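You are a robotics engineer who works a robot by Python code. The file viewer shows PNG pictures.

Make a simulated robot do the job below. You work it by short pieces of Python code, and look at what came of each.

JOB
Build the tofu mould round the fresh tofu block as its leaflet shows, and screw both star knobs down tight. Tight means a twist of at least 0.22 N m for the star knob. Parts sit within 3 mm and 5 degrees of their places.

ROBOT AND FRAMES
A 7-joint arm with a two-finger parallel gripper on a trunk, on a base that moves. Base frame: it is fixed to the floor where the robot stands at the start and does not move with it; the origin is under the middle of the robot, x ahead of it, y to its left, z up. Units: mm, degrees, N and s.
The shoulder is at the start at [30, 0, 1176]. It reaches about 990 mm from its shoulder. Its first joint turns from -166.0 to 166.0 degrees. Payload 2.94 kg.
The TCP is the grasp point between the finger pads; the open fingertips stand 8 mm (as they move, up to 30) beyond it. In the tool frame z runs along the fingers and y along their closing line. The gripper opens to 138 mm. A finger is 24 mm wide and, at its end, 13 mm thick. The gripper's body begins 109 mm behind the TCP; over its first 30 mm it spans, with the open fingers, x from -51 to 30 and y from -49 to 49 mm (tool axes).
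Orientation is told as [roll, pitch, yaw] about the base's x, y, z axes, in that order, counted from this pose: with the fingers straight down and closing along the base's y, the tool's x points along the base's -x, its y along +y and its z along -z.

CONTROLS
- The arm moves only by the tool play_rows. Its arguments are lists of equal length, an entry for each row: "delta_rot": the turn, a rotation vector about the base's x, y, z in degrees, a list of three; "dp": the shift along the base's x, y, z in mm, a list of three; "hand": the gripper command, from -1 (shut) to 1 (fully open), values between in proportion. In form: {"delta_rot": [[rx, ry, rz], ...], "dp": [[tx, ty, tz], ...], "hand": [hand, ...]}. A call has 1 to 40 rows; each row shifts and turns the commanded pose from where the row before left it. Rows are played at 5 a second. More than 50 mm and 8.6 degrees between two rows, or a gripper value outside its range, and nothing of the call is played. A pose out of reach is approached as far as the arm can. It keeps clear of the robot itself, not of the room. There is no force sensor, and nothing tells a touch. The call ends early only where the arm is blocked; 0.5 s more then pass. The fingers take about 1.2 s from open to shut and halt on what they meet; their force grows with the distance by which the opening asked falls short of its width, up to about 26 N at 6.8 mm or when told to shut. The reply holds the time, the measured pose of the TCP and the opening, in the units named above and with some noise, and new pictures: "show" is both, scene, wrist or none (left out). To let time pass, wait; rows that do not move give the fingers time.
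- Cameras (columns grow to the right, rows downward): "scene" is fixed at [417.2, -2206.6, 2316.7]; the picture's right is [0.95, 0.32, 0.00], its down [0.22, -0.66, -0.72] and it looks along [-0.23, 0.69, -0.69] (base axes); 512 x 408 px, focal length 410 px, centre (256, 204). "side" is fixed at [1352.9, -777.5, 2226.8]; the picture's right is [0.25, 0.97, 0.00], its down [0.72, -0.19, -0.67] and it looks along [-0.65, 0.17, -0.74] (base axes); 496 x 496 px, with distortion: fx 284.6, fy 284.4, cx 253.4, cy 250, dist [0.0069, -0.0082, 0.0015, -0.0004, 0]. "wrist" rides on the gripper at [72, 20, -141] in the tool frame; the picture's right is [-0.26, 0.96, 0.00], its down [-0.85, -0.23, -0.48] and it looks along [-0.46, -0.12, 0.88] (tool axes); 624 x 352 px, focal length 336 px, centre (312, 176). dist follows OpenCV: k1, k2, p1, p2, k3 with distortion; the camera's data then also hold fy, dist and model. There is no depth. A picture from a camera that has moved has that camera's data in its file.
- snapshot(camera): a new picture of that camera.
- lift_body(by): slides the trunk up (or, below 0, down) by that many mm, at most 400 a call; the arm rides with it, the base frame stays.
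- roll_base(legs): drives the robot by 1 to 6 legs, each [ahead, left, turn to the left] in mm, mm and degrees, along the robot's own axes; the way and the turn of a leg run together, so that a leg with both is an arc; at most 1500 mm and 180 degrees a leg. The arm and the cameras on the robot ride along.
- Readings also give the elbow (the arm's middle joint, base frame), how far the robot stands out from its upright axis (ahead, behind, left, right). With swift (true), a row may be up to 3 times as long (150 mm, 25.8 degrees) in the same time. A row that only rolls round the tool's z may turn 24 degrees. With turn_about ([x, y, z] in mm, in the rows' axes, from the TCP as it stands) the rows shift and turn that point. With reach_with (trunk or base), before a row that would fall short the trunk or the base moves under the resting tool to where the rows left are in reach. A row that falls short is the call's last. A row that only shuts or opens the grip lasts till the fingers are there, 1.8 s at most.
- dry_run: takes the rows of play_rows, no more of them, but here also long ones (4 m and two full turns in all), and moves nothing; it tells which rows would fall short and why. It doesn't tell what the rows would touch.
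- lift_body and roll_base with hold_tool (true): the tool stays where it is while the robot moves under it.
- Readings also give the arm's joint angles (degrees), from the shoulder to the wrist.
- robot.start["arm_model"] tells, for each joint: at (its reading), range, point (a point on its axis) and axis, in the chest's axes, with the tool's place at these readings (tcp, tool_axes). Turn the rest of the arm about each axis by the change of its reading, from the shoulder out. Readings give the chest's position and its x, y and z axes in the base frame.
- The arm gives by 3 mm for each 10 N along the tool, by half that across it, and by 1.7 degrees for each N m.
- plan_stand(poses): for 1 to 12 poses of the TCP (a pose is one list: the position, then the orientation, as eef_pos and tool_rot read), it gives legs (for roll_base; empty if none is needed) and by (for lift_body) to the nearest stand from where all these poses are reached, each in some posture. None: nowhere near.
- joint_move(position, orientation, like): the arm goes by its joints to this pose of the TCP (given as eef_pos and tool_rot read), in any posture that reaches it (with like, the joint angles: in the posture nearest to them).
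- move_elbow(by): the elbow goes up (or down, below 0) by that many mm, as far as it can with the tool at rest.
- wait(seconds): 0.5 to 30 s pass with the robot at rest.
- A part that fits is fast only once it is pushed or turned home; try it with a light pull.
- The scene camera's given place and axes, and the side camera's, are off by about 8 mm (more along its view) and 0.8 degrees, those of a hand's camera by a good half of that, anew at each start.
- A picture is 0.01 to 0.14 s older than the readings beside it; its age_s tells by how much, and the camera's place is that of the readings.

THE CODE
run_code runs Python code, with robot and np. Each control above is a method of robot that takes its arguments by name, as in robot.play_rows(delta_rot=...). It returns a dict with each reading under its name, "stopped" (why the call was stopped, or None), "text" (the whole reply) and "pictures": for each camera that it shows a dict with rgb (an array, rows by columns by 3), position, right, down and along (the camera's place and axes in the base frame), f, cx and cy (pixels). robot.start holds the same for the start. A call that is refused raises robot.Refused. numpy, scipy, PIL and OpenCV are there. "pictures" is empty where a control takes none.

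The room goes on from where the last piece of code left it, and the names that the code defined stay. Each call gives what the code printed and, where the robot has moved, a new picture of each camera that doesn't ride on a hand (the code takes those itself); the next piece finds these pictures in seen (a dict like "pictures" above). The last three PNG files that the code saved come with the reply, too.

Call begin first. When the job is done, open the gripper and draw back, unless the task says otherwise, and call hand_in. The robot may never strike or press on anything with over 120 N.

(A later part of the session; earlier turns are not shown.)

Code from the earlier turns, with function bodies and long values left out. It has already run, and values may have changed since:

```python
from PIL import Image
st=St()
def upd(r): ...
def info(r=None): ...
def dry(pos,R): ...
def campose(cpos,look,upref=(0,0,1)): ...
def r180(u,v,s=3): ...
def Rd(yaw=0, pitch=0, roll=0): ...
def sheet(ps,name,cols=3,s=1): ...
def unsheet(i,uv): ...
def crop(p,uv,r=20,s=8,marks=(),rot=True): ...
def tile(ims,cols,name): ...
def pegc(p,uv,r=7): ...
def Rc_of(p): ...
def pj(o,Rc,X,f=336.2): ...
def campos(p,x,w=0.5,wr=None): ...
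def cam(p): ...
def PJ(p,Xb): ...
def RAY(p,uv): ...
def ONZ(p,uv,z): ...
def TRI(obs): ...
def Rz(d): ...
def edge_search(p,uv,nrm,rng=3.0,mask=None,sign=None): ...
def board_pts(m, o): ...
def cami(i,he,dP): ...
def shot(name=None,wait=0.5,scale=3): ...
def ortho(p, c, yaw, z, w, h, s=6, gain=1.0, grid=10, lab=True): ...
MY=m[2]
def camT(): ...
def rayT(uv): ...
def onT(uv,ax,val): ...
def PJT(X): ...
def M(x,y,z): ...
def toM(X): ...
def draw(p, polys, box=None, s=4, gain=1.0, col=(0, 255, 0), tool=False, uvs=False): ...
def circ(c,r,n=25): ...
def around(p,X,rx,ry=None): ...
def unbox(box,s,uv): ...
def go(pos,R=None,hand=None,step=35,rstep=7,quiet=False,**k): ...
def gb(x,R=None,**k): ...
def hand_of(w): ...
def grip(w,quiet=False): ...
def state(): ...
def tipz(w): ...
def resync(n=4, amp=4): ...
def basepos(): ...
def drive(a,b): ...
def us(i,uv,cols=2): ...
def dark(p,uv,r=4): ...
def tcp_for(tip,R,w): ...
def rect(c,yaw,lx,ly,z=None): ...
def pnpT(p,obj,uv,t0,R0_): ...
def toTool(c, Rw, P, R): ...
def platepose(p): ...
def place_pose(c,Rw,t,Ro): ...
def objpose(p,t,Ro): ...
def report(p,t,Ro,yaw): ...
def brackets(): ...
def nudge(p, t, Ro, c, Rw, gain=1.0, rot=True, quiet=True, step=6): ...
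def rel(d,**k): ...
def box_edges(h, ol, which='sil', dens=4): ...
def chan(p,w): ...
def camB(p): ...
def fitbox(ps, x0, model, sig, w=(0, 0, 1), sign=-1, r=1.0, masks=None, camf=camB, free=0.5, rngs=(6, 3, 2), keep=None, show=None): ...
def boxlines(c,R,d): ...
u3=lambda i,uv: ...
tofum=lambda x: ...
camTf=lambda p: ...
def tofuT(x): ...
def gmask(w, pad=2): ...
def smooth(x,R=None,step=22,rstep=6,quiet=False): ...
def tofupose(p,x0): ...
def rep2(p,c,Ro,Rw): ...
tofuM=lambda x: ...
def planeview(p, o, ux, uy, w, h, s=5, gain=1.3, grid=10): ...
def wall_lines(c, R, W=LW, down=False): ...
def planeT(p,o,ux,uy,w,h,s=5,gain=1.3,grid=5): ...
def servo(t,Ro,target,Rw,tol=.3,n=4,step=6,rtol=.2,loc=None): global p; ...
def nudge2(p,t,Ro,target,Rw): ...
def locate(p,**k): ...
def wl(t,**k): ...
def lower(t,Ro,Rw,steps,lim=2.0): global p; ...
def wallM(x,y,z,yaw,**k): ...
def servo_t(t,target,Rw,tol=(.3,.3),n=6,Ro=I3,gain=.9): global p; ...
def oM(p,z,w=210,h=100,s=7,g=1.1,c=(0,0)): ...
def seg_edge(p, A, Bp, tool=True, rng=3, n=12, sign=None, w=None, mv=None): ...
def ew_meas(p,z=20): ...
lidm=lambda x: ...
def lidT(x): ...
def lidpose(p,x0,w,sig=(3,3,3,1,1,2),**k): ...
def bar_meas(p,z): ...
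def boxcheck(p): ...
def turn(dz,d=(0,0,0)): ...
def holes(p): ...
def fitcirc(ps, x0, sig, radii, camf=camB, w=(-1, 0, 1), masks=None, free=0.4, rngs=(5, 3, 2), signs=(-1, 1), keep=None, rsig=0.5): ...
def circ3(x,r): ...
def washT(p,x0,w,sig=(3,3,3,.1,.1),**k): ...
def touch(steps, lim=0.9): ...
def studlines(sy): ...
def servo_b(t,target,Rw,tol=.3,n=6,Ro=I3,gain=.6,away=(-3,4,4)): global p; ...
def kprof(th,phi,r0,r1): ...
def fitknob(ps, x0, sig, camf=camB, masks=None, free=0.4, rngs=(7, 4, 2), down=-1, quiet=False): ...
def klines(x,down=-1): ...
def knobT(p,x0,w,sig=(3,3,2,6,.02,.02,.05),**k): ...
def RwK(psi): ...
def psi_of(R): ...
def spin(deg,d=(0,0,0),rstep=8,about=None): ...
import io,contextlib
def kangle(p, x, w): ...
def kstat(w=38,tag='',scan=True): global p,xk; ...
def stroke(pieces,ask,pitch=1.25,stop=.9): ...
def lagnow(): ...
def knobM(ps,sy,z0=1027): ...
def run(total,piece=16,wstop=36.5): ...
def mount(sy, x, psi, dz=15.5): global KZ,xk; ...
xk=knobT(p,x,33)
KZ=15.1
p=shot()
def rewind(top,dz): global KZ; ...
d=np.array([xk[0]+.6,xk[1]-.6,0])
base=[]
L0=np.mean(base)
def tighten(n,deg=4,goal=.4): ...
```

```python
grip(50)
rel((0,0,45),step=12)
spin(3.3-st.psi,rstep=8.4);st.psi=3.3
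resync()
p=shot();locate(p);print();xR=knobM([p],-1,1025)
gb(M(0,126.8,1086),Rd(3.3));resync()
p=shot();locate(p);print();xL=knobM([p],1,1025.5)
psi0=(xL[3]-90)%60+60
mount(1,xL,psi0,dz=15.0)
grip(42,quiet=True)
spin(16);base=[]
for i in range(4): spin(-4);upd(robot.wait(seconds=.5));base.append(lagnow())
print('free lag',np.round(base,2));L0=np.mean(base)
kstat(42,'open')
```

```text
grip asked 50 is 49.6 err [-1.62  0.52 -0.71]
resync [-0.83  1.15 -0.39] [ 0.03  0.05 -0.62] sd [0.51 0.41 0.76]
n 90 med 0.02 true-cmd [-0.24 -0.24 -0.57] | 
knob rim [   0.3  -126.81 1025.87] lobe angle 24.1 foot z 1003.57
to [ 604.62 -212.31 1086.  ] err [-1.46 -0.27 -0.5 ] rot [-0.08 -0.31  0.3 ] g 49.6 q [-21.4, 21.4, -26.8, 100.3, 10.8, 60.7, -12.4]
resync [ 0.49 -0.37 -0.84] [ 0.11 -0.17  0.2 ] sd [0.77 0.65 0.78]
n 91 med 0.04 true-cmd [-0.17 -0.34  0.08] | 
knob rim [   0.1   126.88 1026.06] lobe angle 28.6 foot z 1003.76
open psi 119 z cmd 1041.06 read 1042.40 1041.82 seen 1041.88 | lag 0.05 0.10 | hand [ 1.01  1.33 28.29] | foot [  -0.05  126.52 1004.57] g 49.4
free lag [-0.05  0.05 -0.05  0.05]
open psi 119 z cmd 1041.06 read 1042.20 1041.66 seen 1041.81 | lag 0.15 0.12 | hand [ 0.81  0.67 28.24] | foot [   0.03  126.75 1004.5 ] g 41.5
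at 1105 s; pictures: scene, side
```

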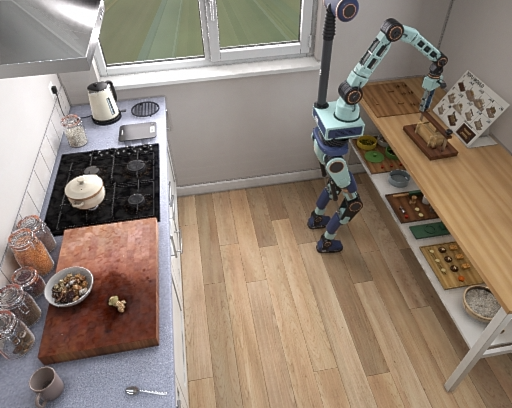

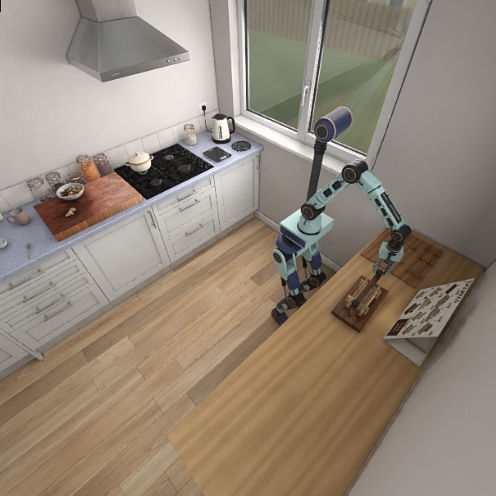

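```python
grip(25)
def tighten2(n,deg=4):
    log=[]
    for i in range(n):
        spin(-deg);st.psi-=deg;upd(robot.wait(seconds=.5));l=lagnow()-L0;g=st.last['grip_width']
        log.append((round(st.psi),round(float(l)/1.7,2),g))
        if g>33.7 or l/1.7>.55: break
    print(log)
tighten2(55);kstat(34)
```

```text
grip asked 25 is 33.4 err [ 0.29 -0.36  1.14]
[(115, 0.09, 33.4), (111, 0.03, 33.4), (107, 0.15, 33.4), (103, 0.15, 33.4), (99, 0.09, 33.4), (95, 0.15, 33.4), (91, -0.03, 33.4), (87, 0.09, 33.4), (83, 0.21, 33.4), (79, 0.15, 33.4), (75, 0.03, 33.4), (71, 0.15, 33.4), (67, 0.15, 33.4), (63, 0.21, 33.4), (59, 0.09, 33.4), (55, 0.26, 33.4), (51, 0.21, 33.4), (47, 0.15, 33.4), (43, 0.21, 33.4), (39, 0.26, 33.4), (35, 0.15, 33.4), (31, 0.32, 33.4), (27, 0.09, 33.4), (23, 0.32, 33.4), (19, 0.21, 33.4), (15, 0.15, 33.4), (11, 0.15, 33.4), (7, 0.15, 33.4), (3, 0.15, 33.4), (-1, 0.44, 33.4), (-5, 0.97, 33.4)]
 psi -5 z cmd 1041.06 read 1040.70 1040.59 seen 1040.95 | lag 1.65 1.61 | hand [ 0.9   0.94 32.48] | foot [   0.19  127.61 1003.64] g 33.4
at 1138 s; pictures: scene, side
```

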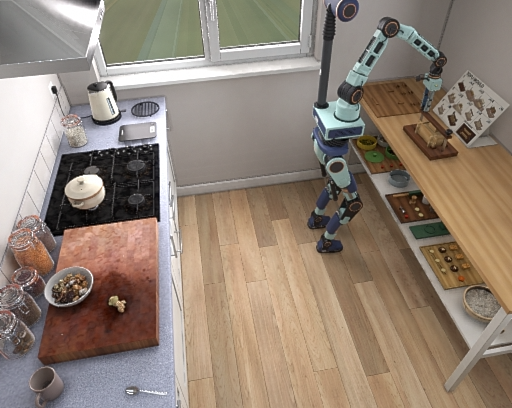

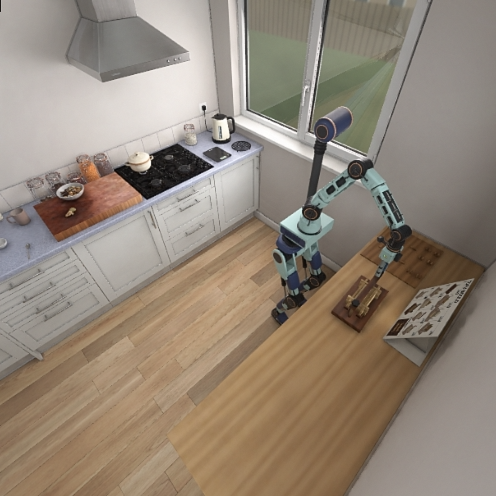

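```python
grip(50)
rel((0,0,45),step=12)
gb(M(0,126.8,1086),Rd(3.3));resync()
p=shot();locate(p);print();xL2=knobM([p],1,1025.5)
gb(M(0,-126.8,1086),Rd(3.3))
p=shot();locate(p);print();xR2=knobM([p],-1,1025.5)
gb((615,-339,1130),Rd(MY+15,15),hand=1)
pt=shot();locate(pt);print(pt['txt'])
gb((520,-339,1120),Rd(MY+15,-5))
gb((470,-339,1075),Rd(MY+15,-22))
pf=shot();locate(pf);print()
Image.fromarray(draw(pt,[],(100,40,520,310),3,1.15)).save('o.png')
Image.fromarray(draw(pf,[],(80,30,560,330),3,1.2)).save('o2.png')
```

```text
grip asked 50 is 49.6 err [0.1  0.32 0.64]
to [ 604.62 -212.31 1086.  ] err [ 0.16 -0.25 -0.3 ] rot [-0.21  0.19  0.2 ] g 48.9 q [-24.1, 22.3, -30.3, 99.7, 12.3, 61.6, -13.4]
resync [-0.68  0.41  0.57] [-0.22  0.29  0.  ] sd [0.42 0.5  0.76]
n 97 med 0.03 true-cmd [ 0.52 -0.33 -0.56] | 
knob rim [   0.15  126.89 1025.69] lobe angle 25.6 foot z 1003.39
to [ 619.3  -465.48 1086.  ] err [0.32 0.83 0.5 ] rot [ 0.21 -0.09  0.1 ] g 48.9 q [6.5, 34.6, -31.6, 82.0, 18.8, 68.6, -43.6]
n 93 med 0.03 true-cmd [ 0.16  0.44 -0.36] | 
knob rim [   0.28 -126.83 1025.23] lobe angle 24.5 foot z 1002.93
to [ 615. -339. 1130.] err [-0.28  0.2   1.5 ] rot [-0.09 -0.35  0.03] g 137.7 q [-8.7, 34.1, -30.7, 76.1, 7.6, 85.7, -38.6]
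n 236 med 0.1 true-cmd [0.1  0.8  0.06] | locate n 236 med 0.1 shift [ 0.2   0.11 -0.28  0.02 -0.    0.02] sd [0.29 0.32 0.14] | true-cmd [0.1  0.8  0.06] [ 0.07 -0.17 -0.14]

to [ 520. -339. 1120.] err [-0.03  0.47  0.8 ] rot [ 0.03 -0.73 -0.04] g 137.7 q [-10.1, 5.8, -32.3, 113.9, 7.9, 56.9, -44.0]
to [ 470. -339. 1075.] err [0.94 0.09 0.3 ] rot [ 0.01 -0.63  0.01] g 137.7 q [-5.6, -5.5, -37.4, 136.6, 24.3, 35.5, -68.7]
n 102 med 0.06 true-cmd [0.14 0.3  0.81] |
at 1150 s; pictures: scene, side, o.png, o2.png
```

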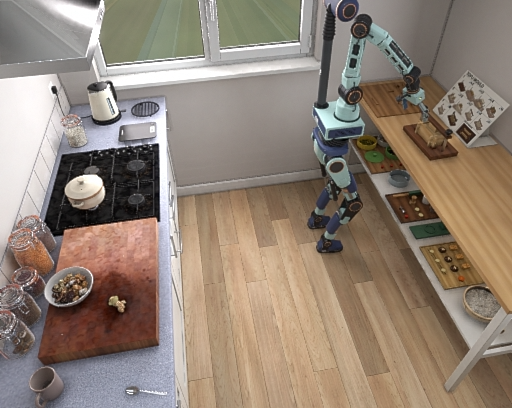

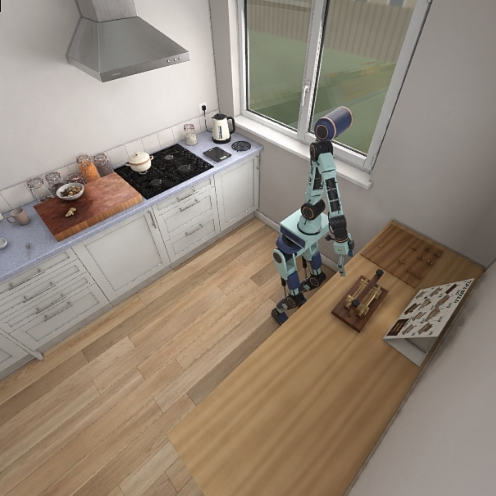

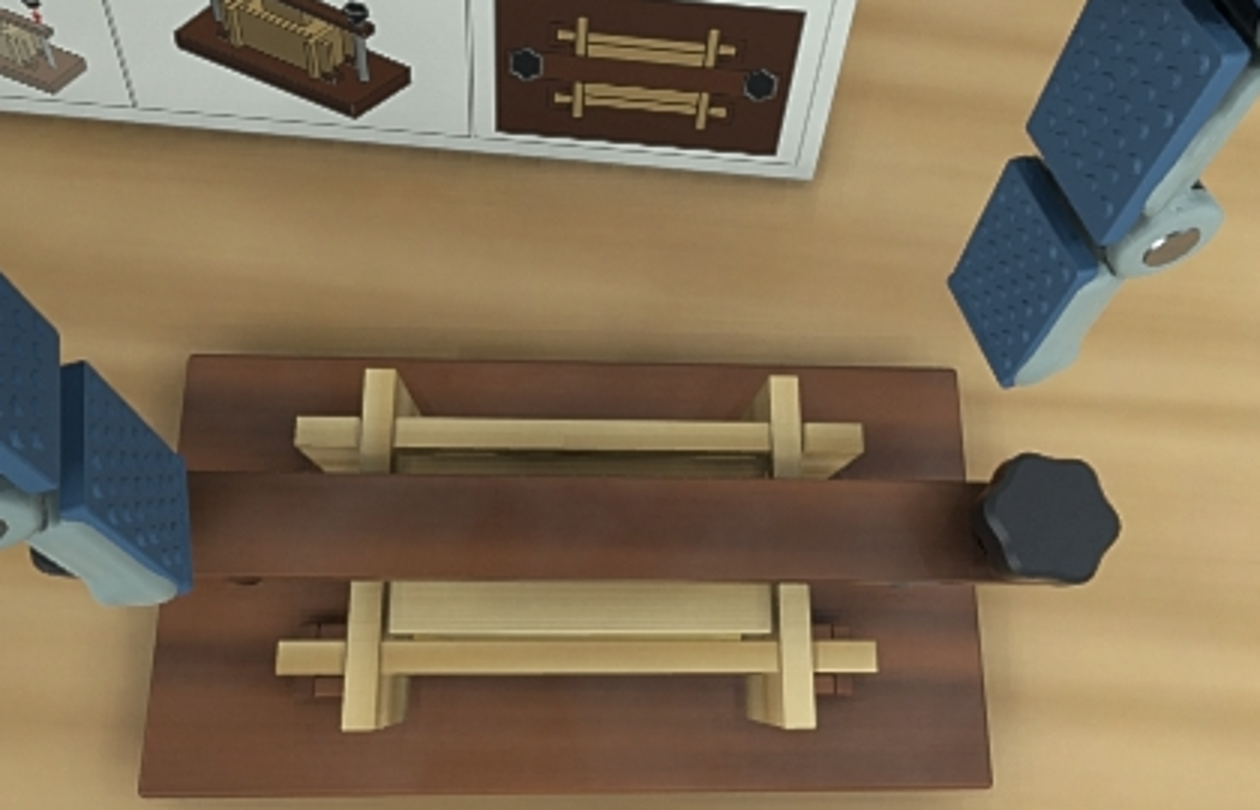

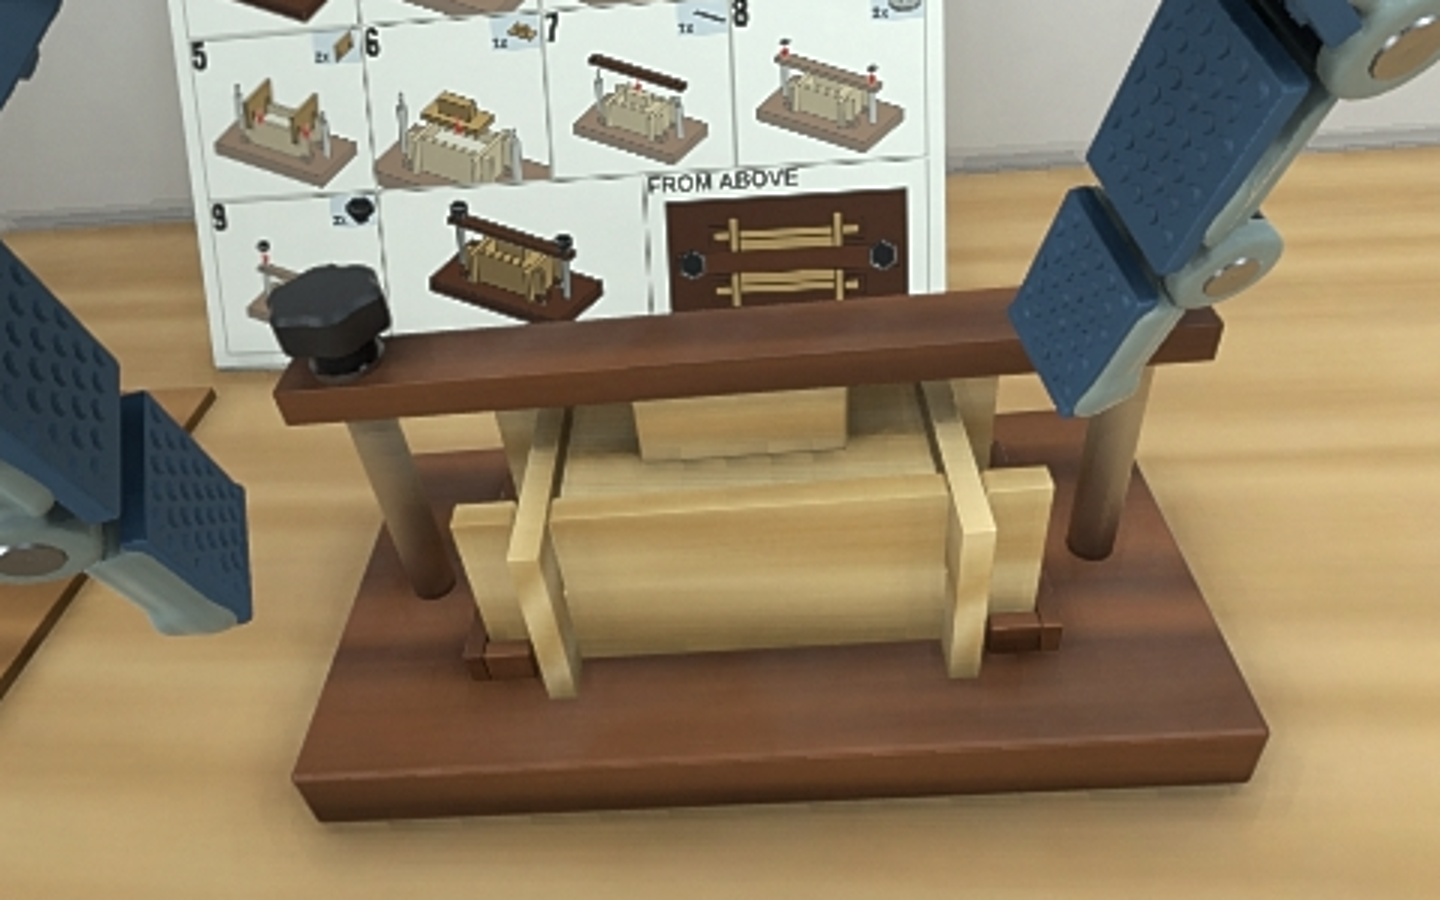

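```python
gb((475,-430,1075),Rd(MY+15,-22))
p=shot()
a=draw(p,[],around(p,M(0,-126.8,1000),60,50),6,1.3);b=draw(pf,[],around(pf,M(0,126.8,1000),60,50),6,1.3)
tile([b,a],2,'o.png')
gb((470,-300,1200),Rd(0))
info(upd(robot.wait(seconds=2)))
```

```text
to [ 475. -430. 1075.] err [ 0.92 -0.17  0.1 ] rot [ 0.3  -0.32  0.36] g 137.7 q [2.6, 7.1, -45.3, 125.9, 36.7, 45.8, -90.9]
to [ 470. -300. 1200.] err [ 1.1  -1.49  0.5 ] rot [-0.1 -0.4 -0. ] g 137.7 q [-13.5, -5.3, -26.2, 110.9, -2.5, 73.5, -11.8]
t 1155.2 pos [558.5, -35.4, 1200.2] rot [0.1, -0.5, 29.0] grip 137.7 q [-13.4, -5.2, -26.4, 110.8, -2.3, 73.5, -12.2] stopped None
at 1155 s; pictures: scene, side, o.png
```

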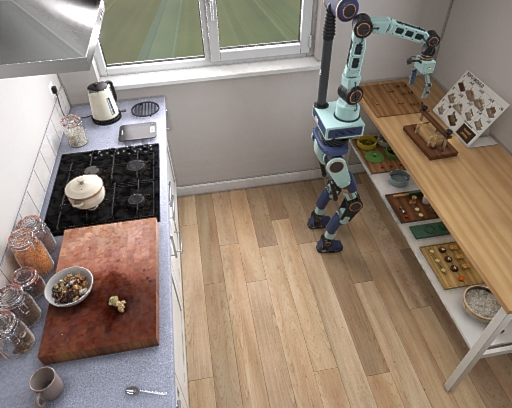

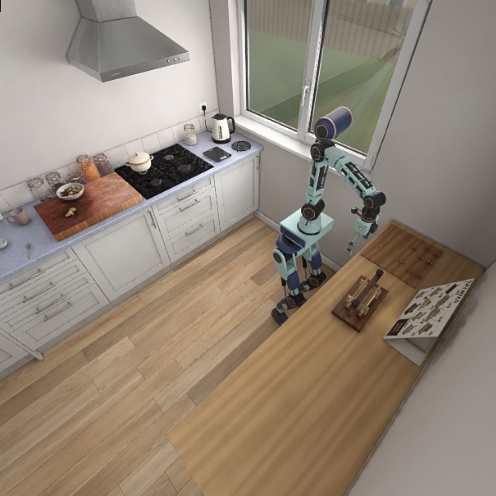

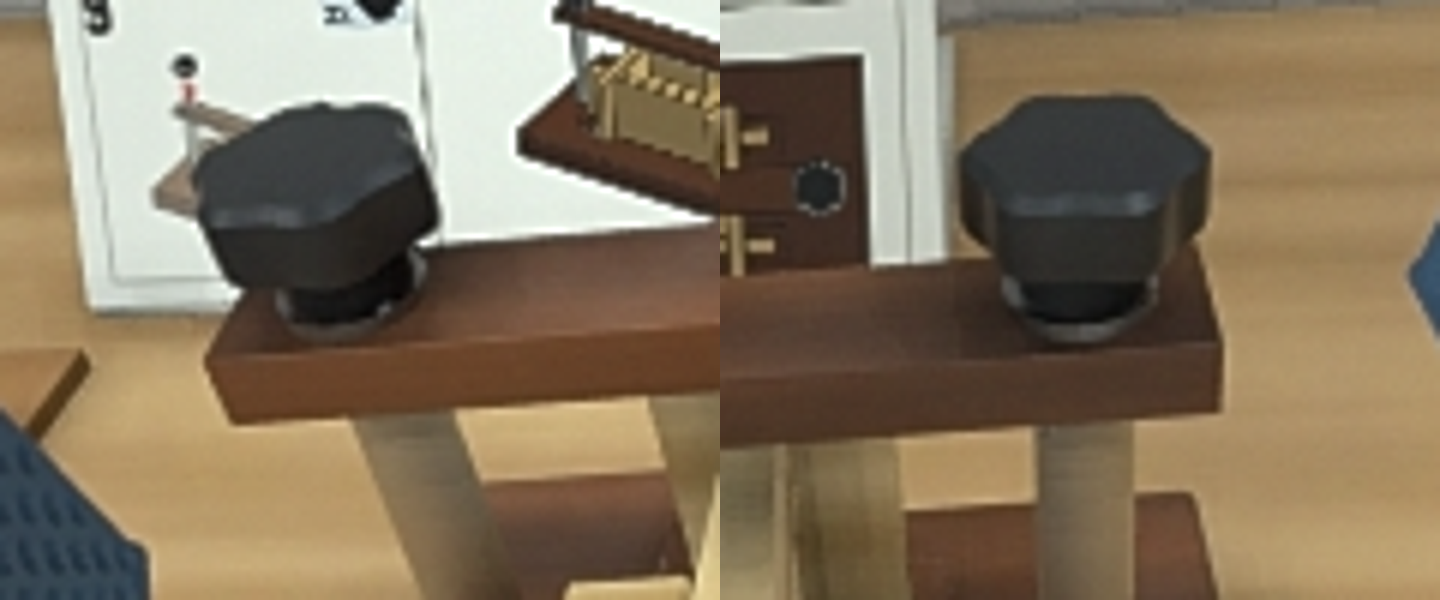

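Request:
hand_in()

```text
Handed in.
```

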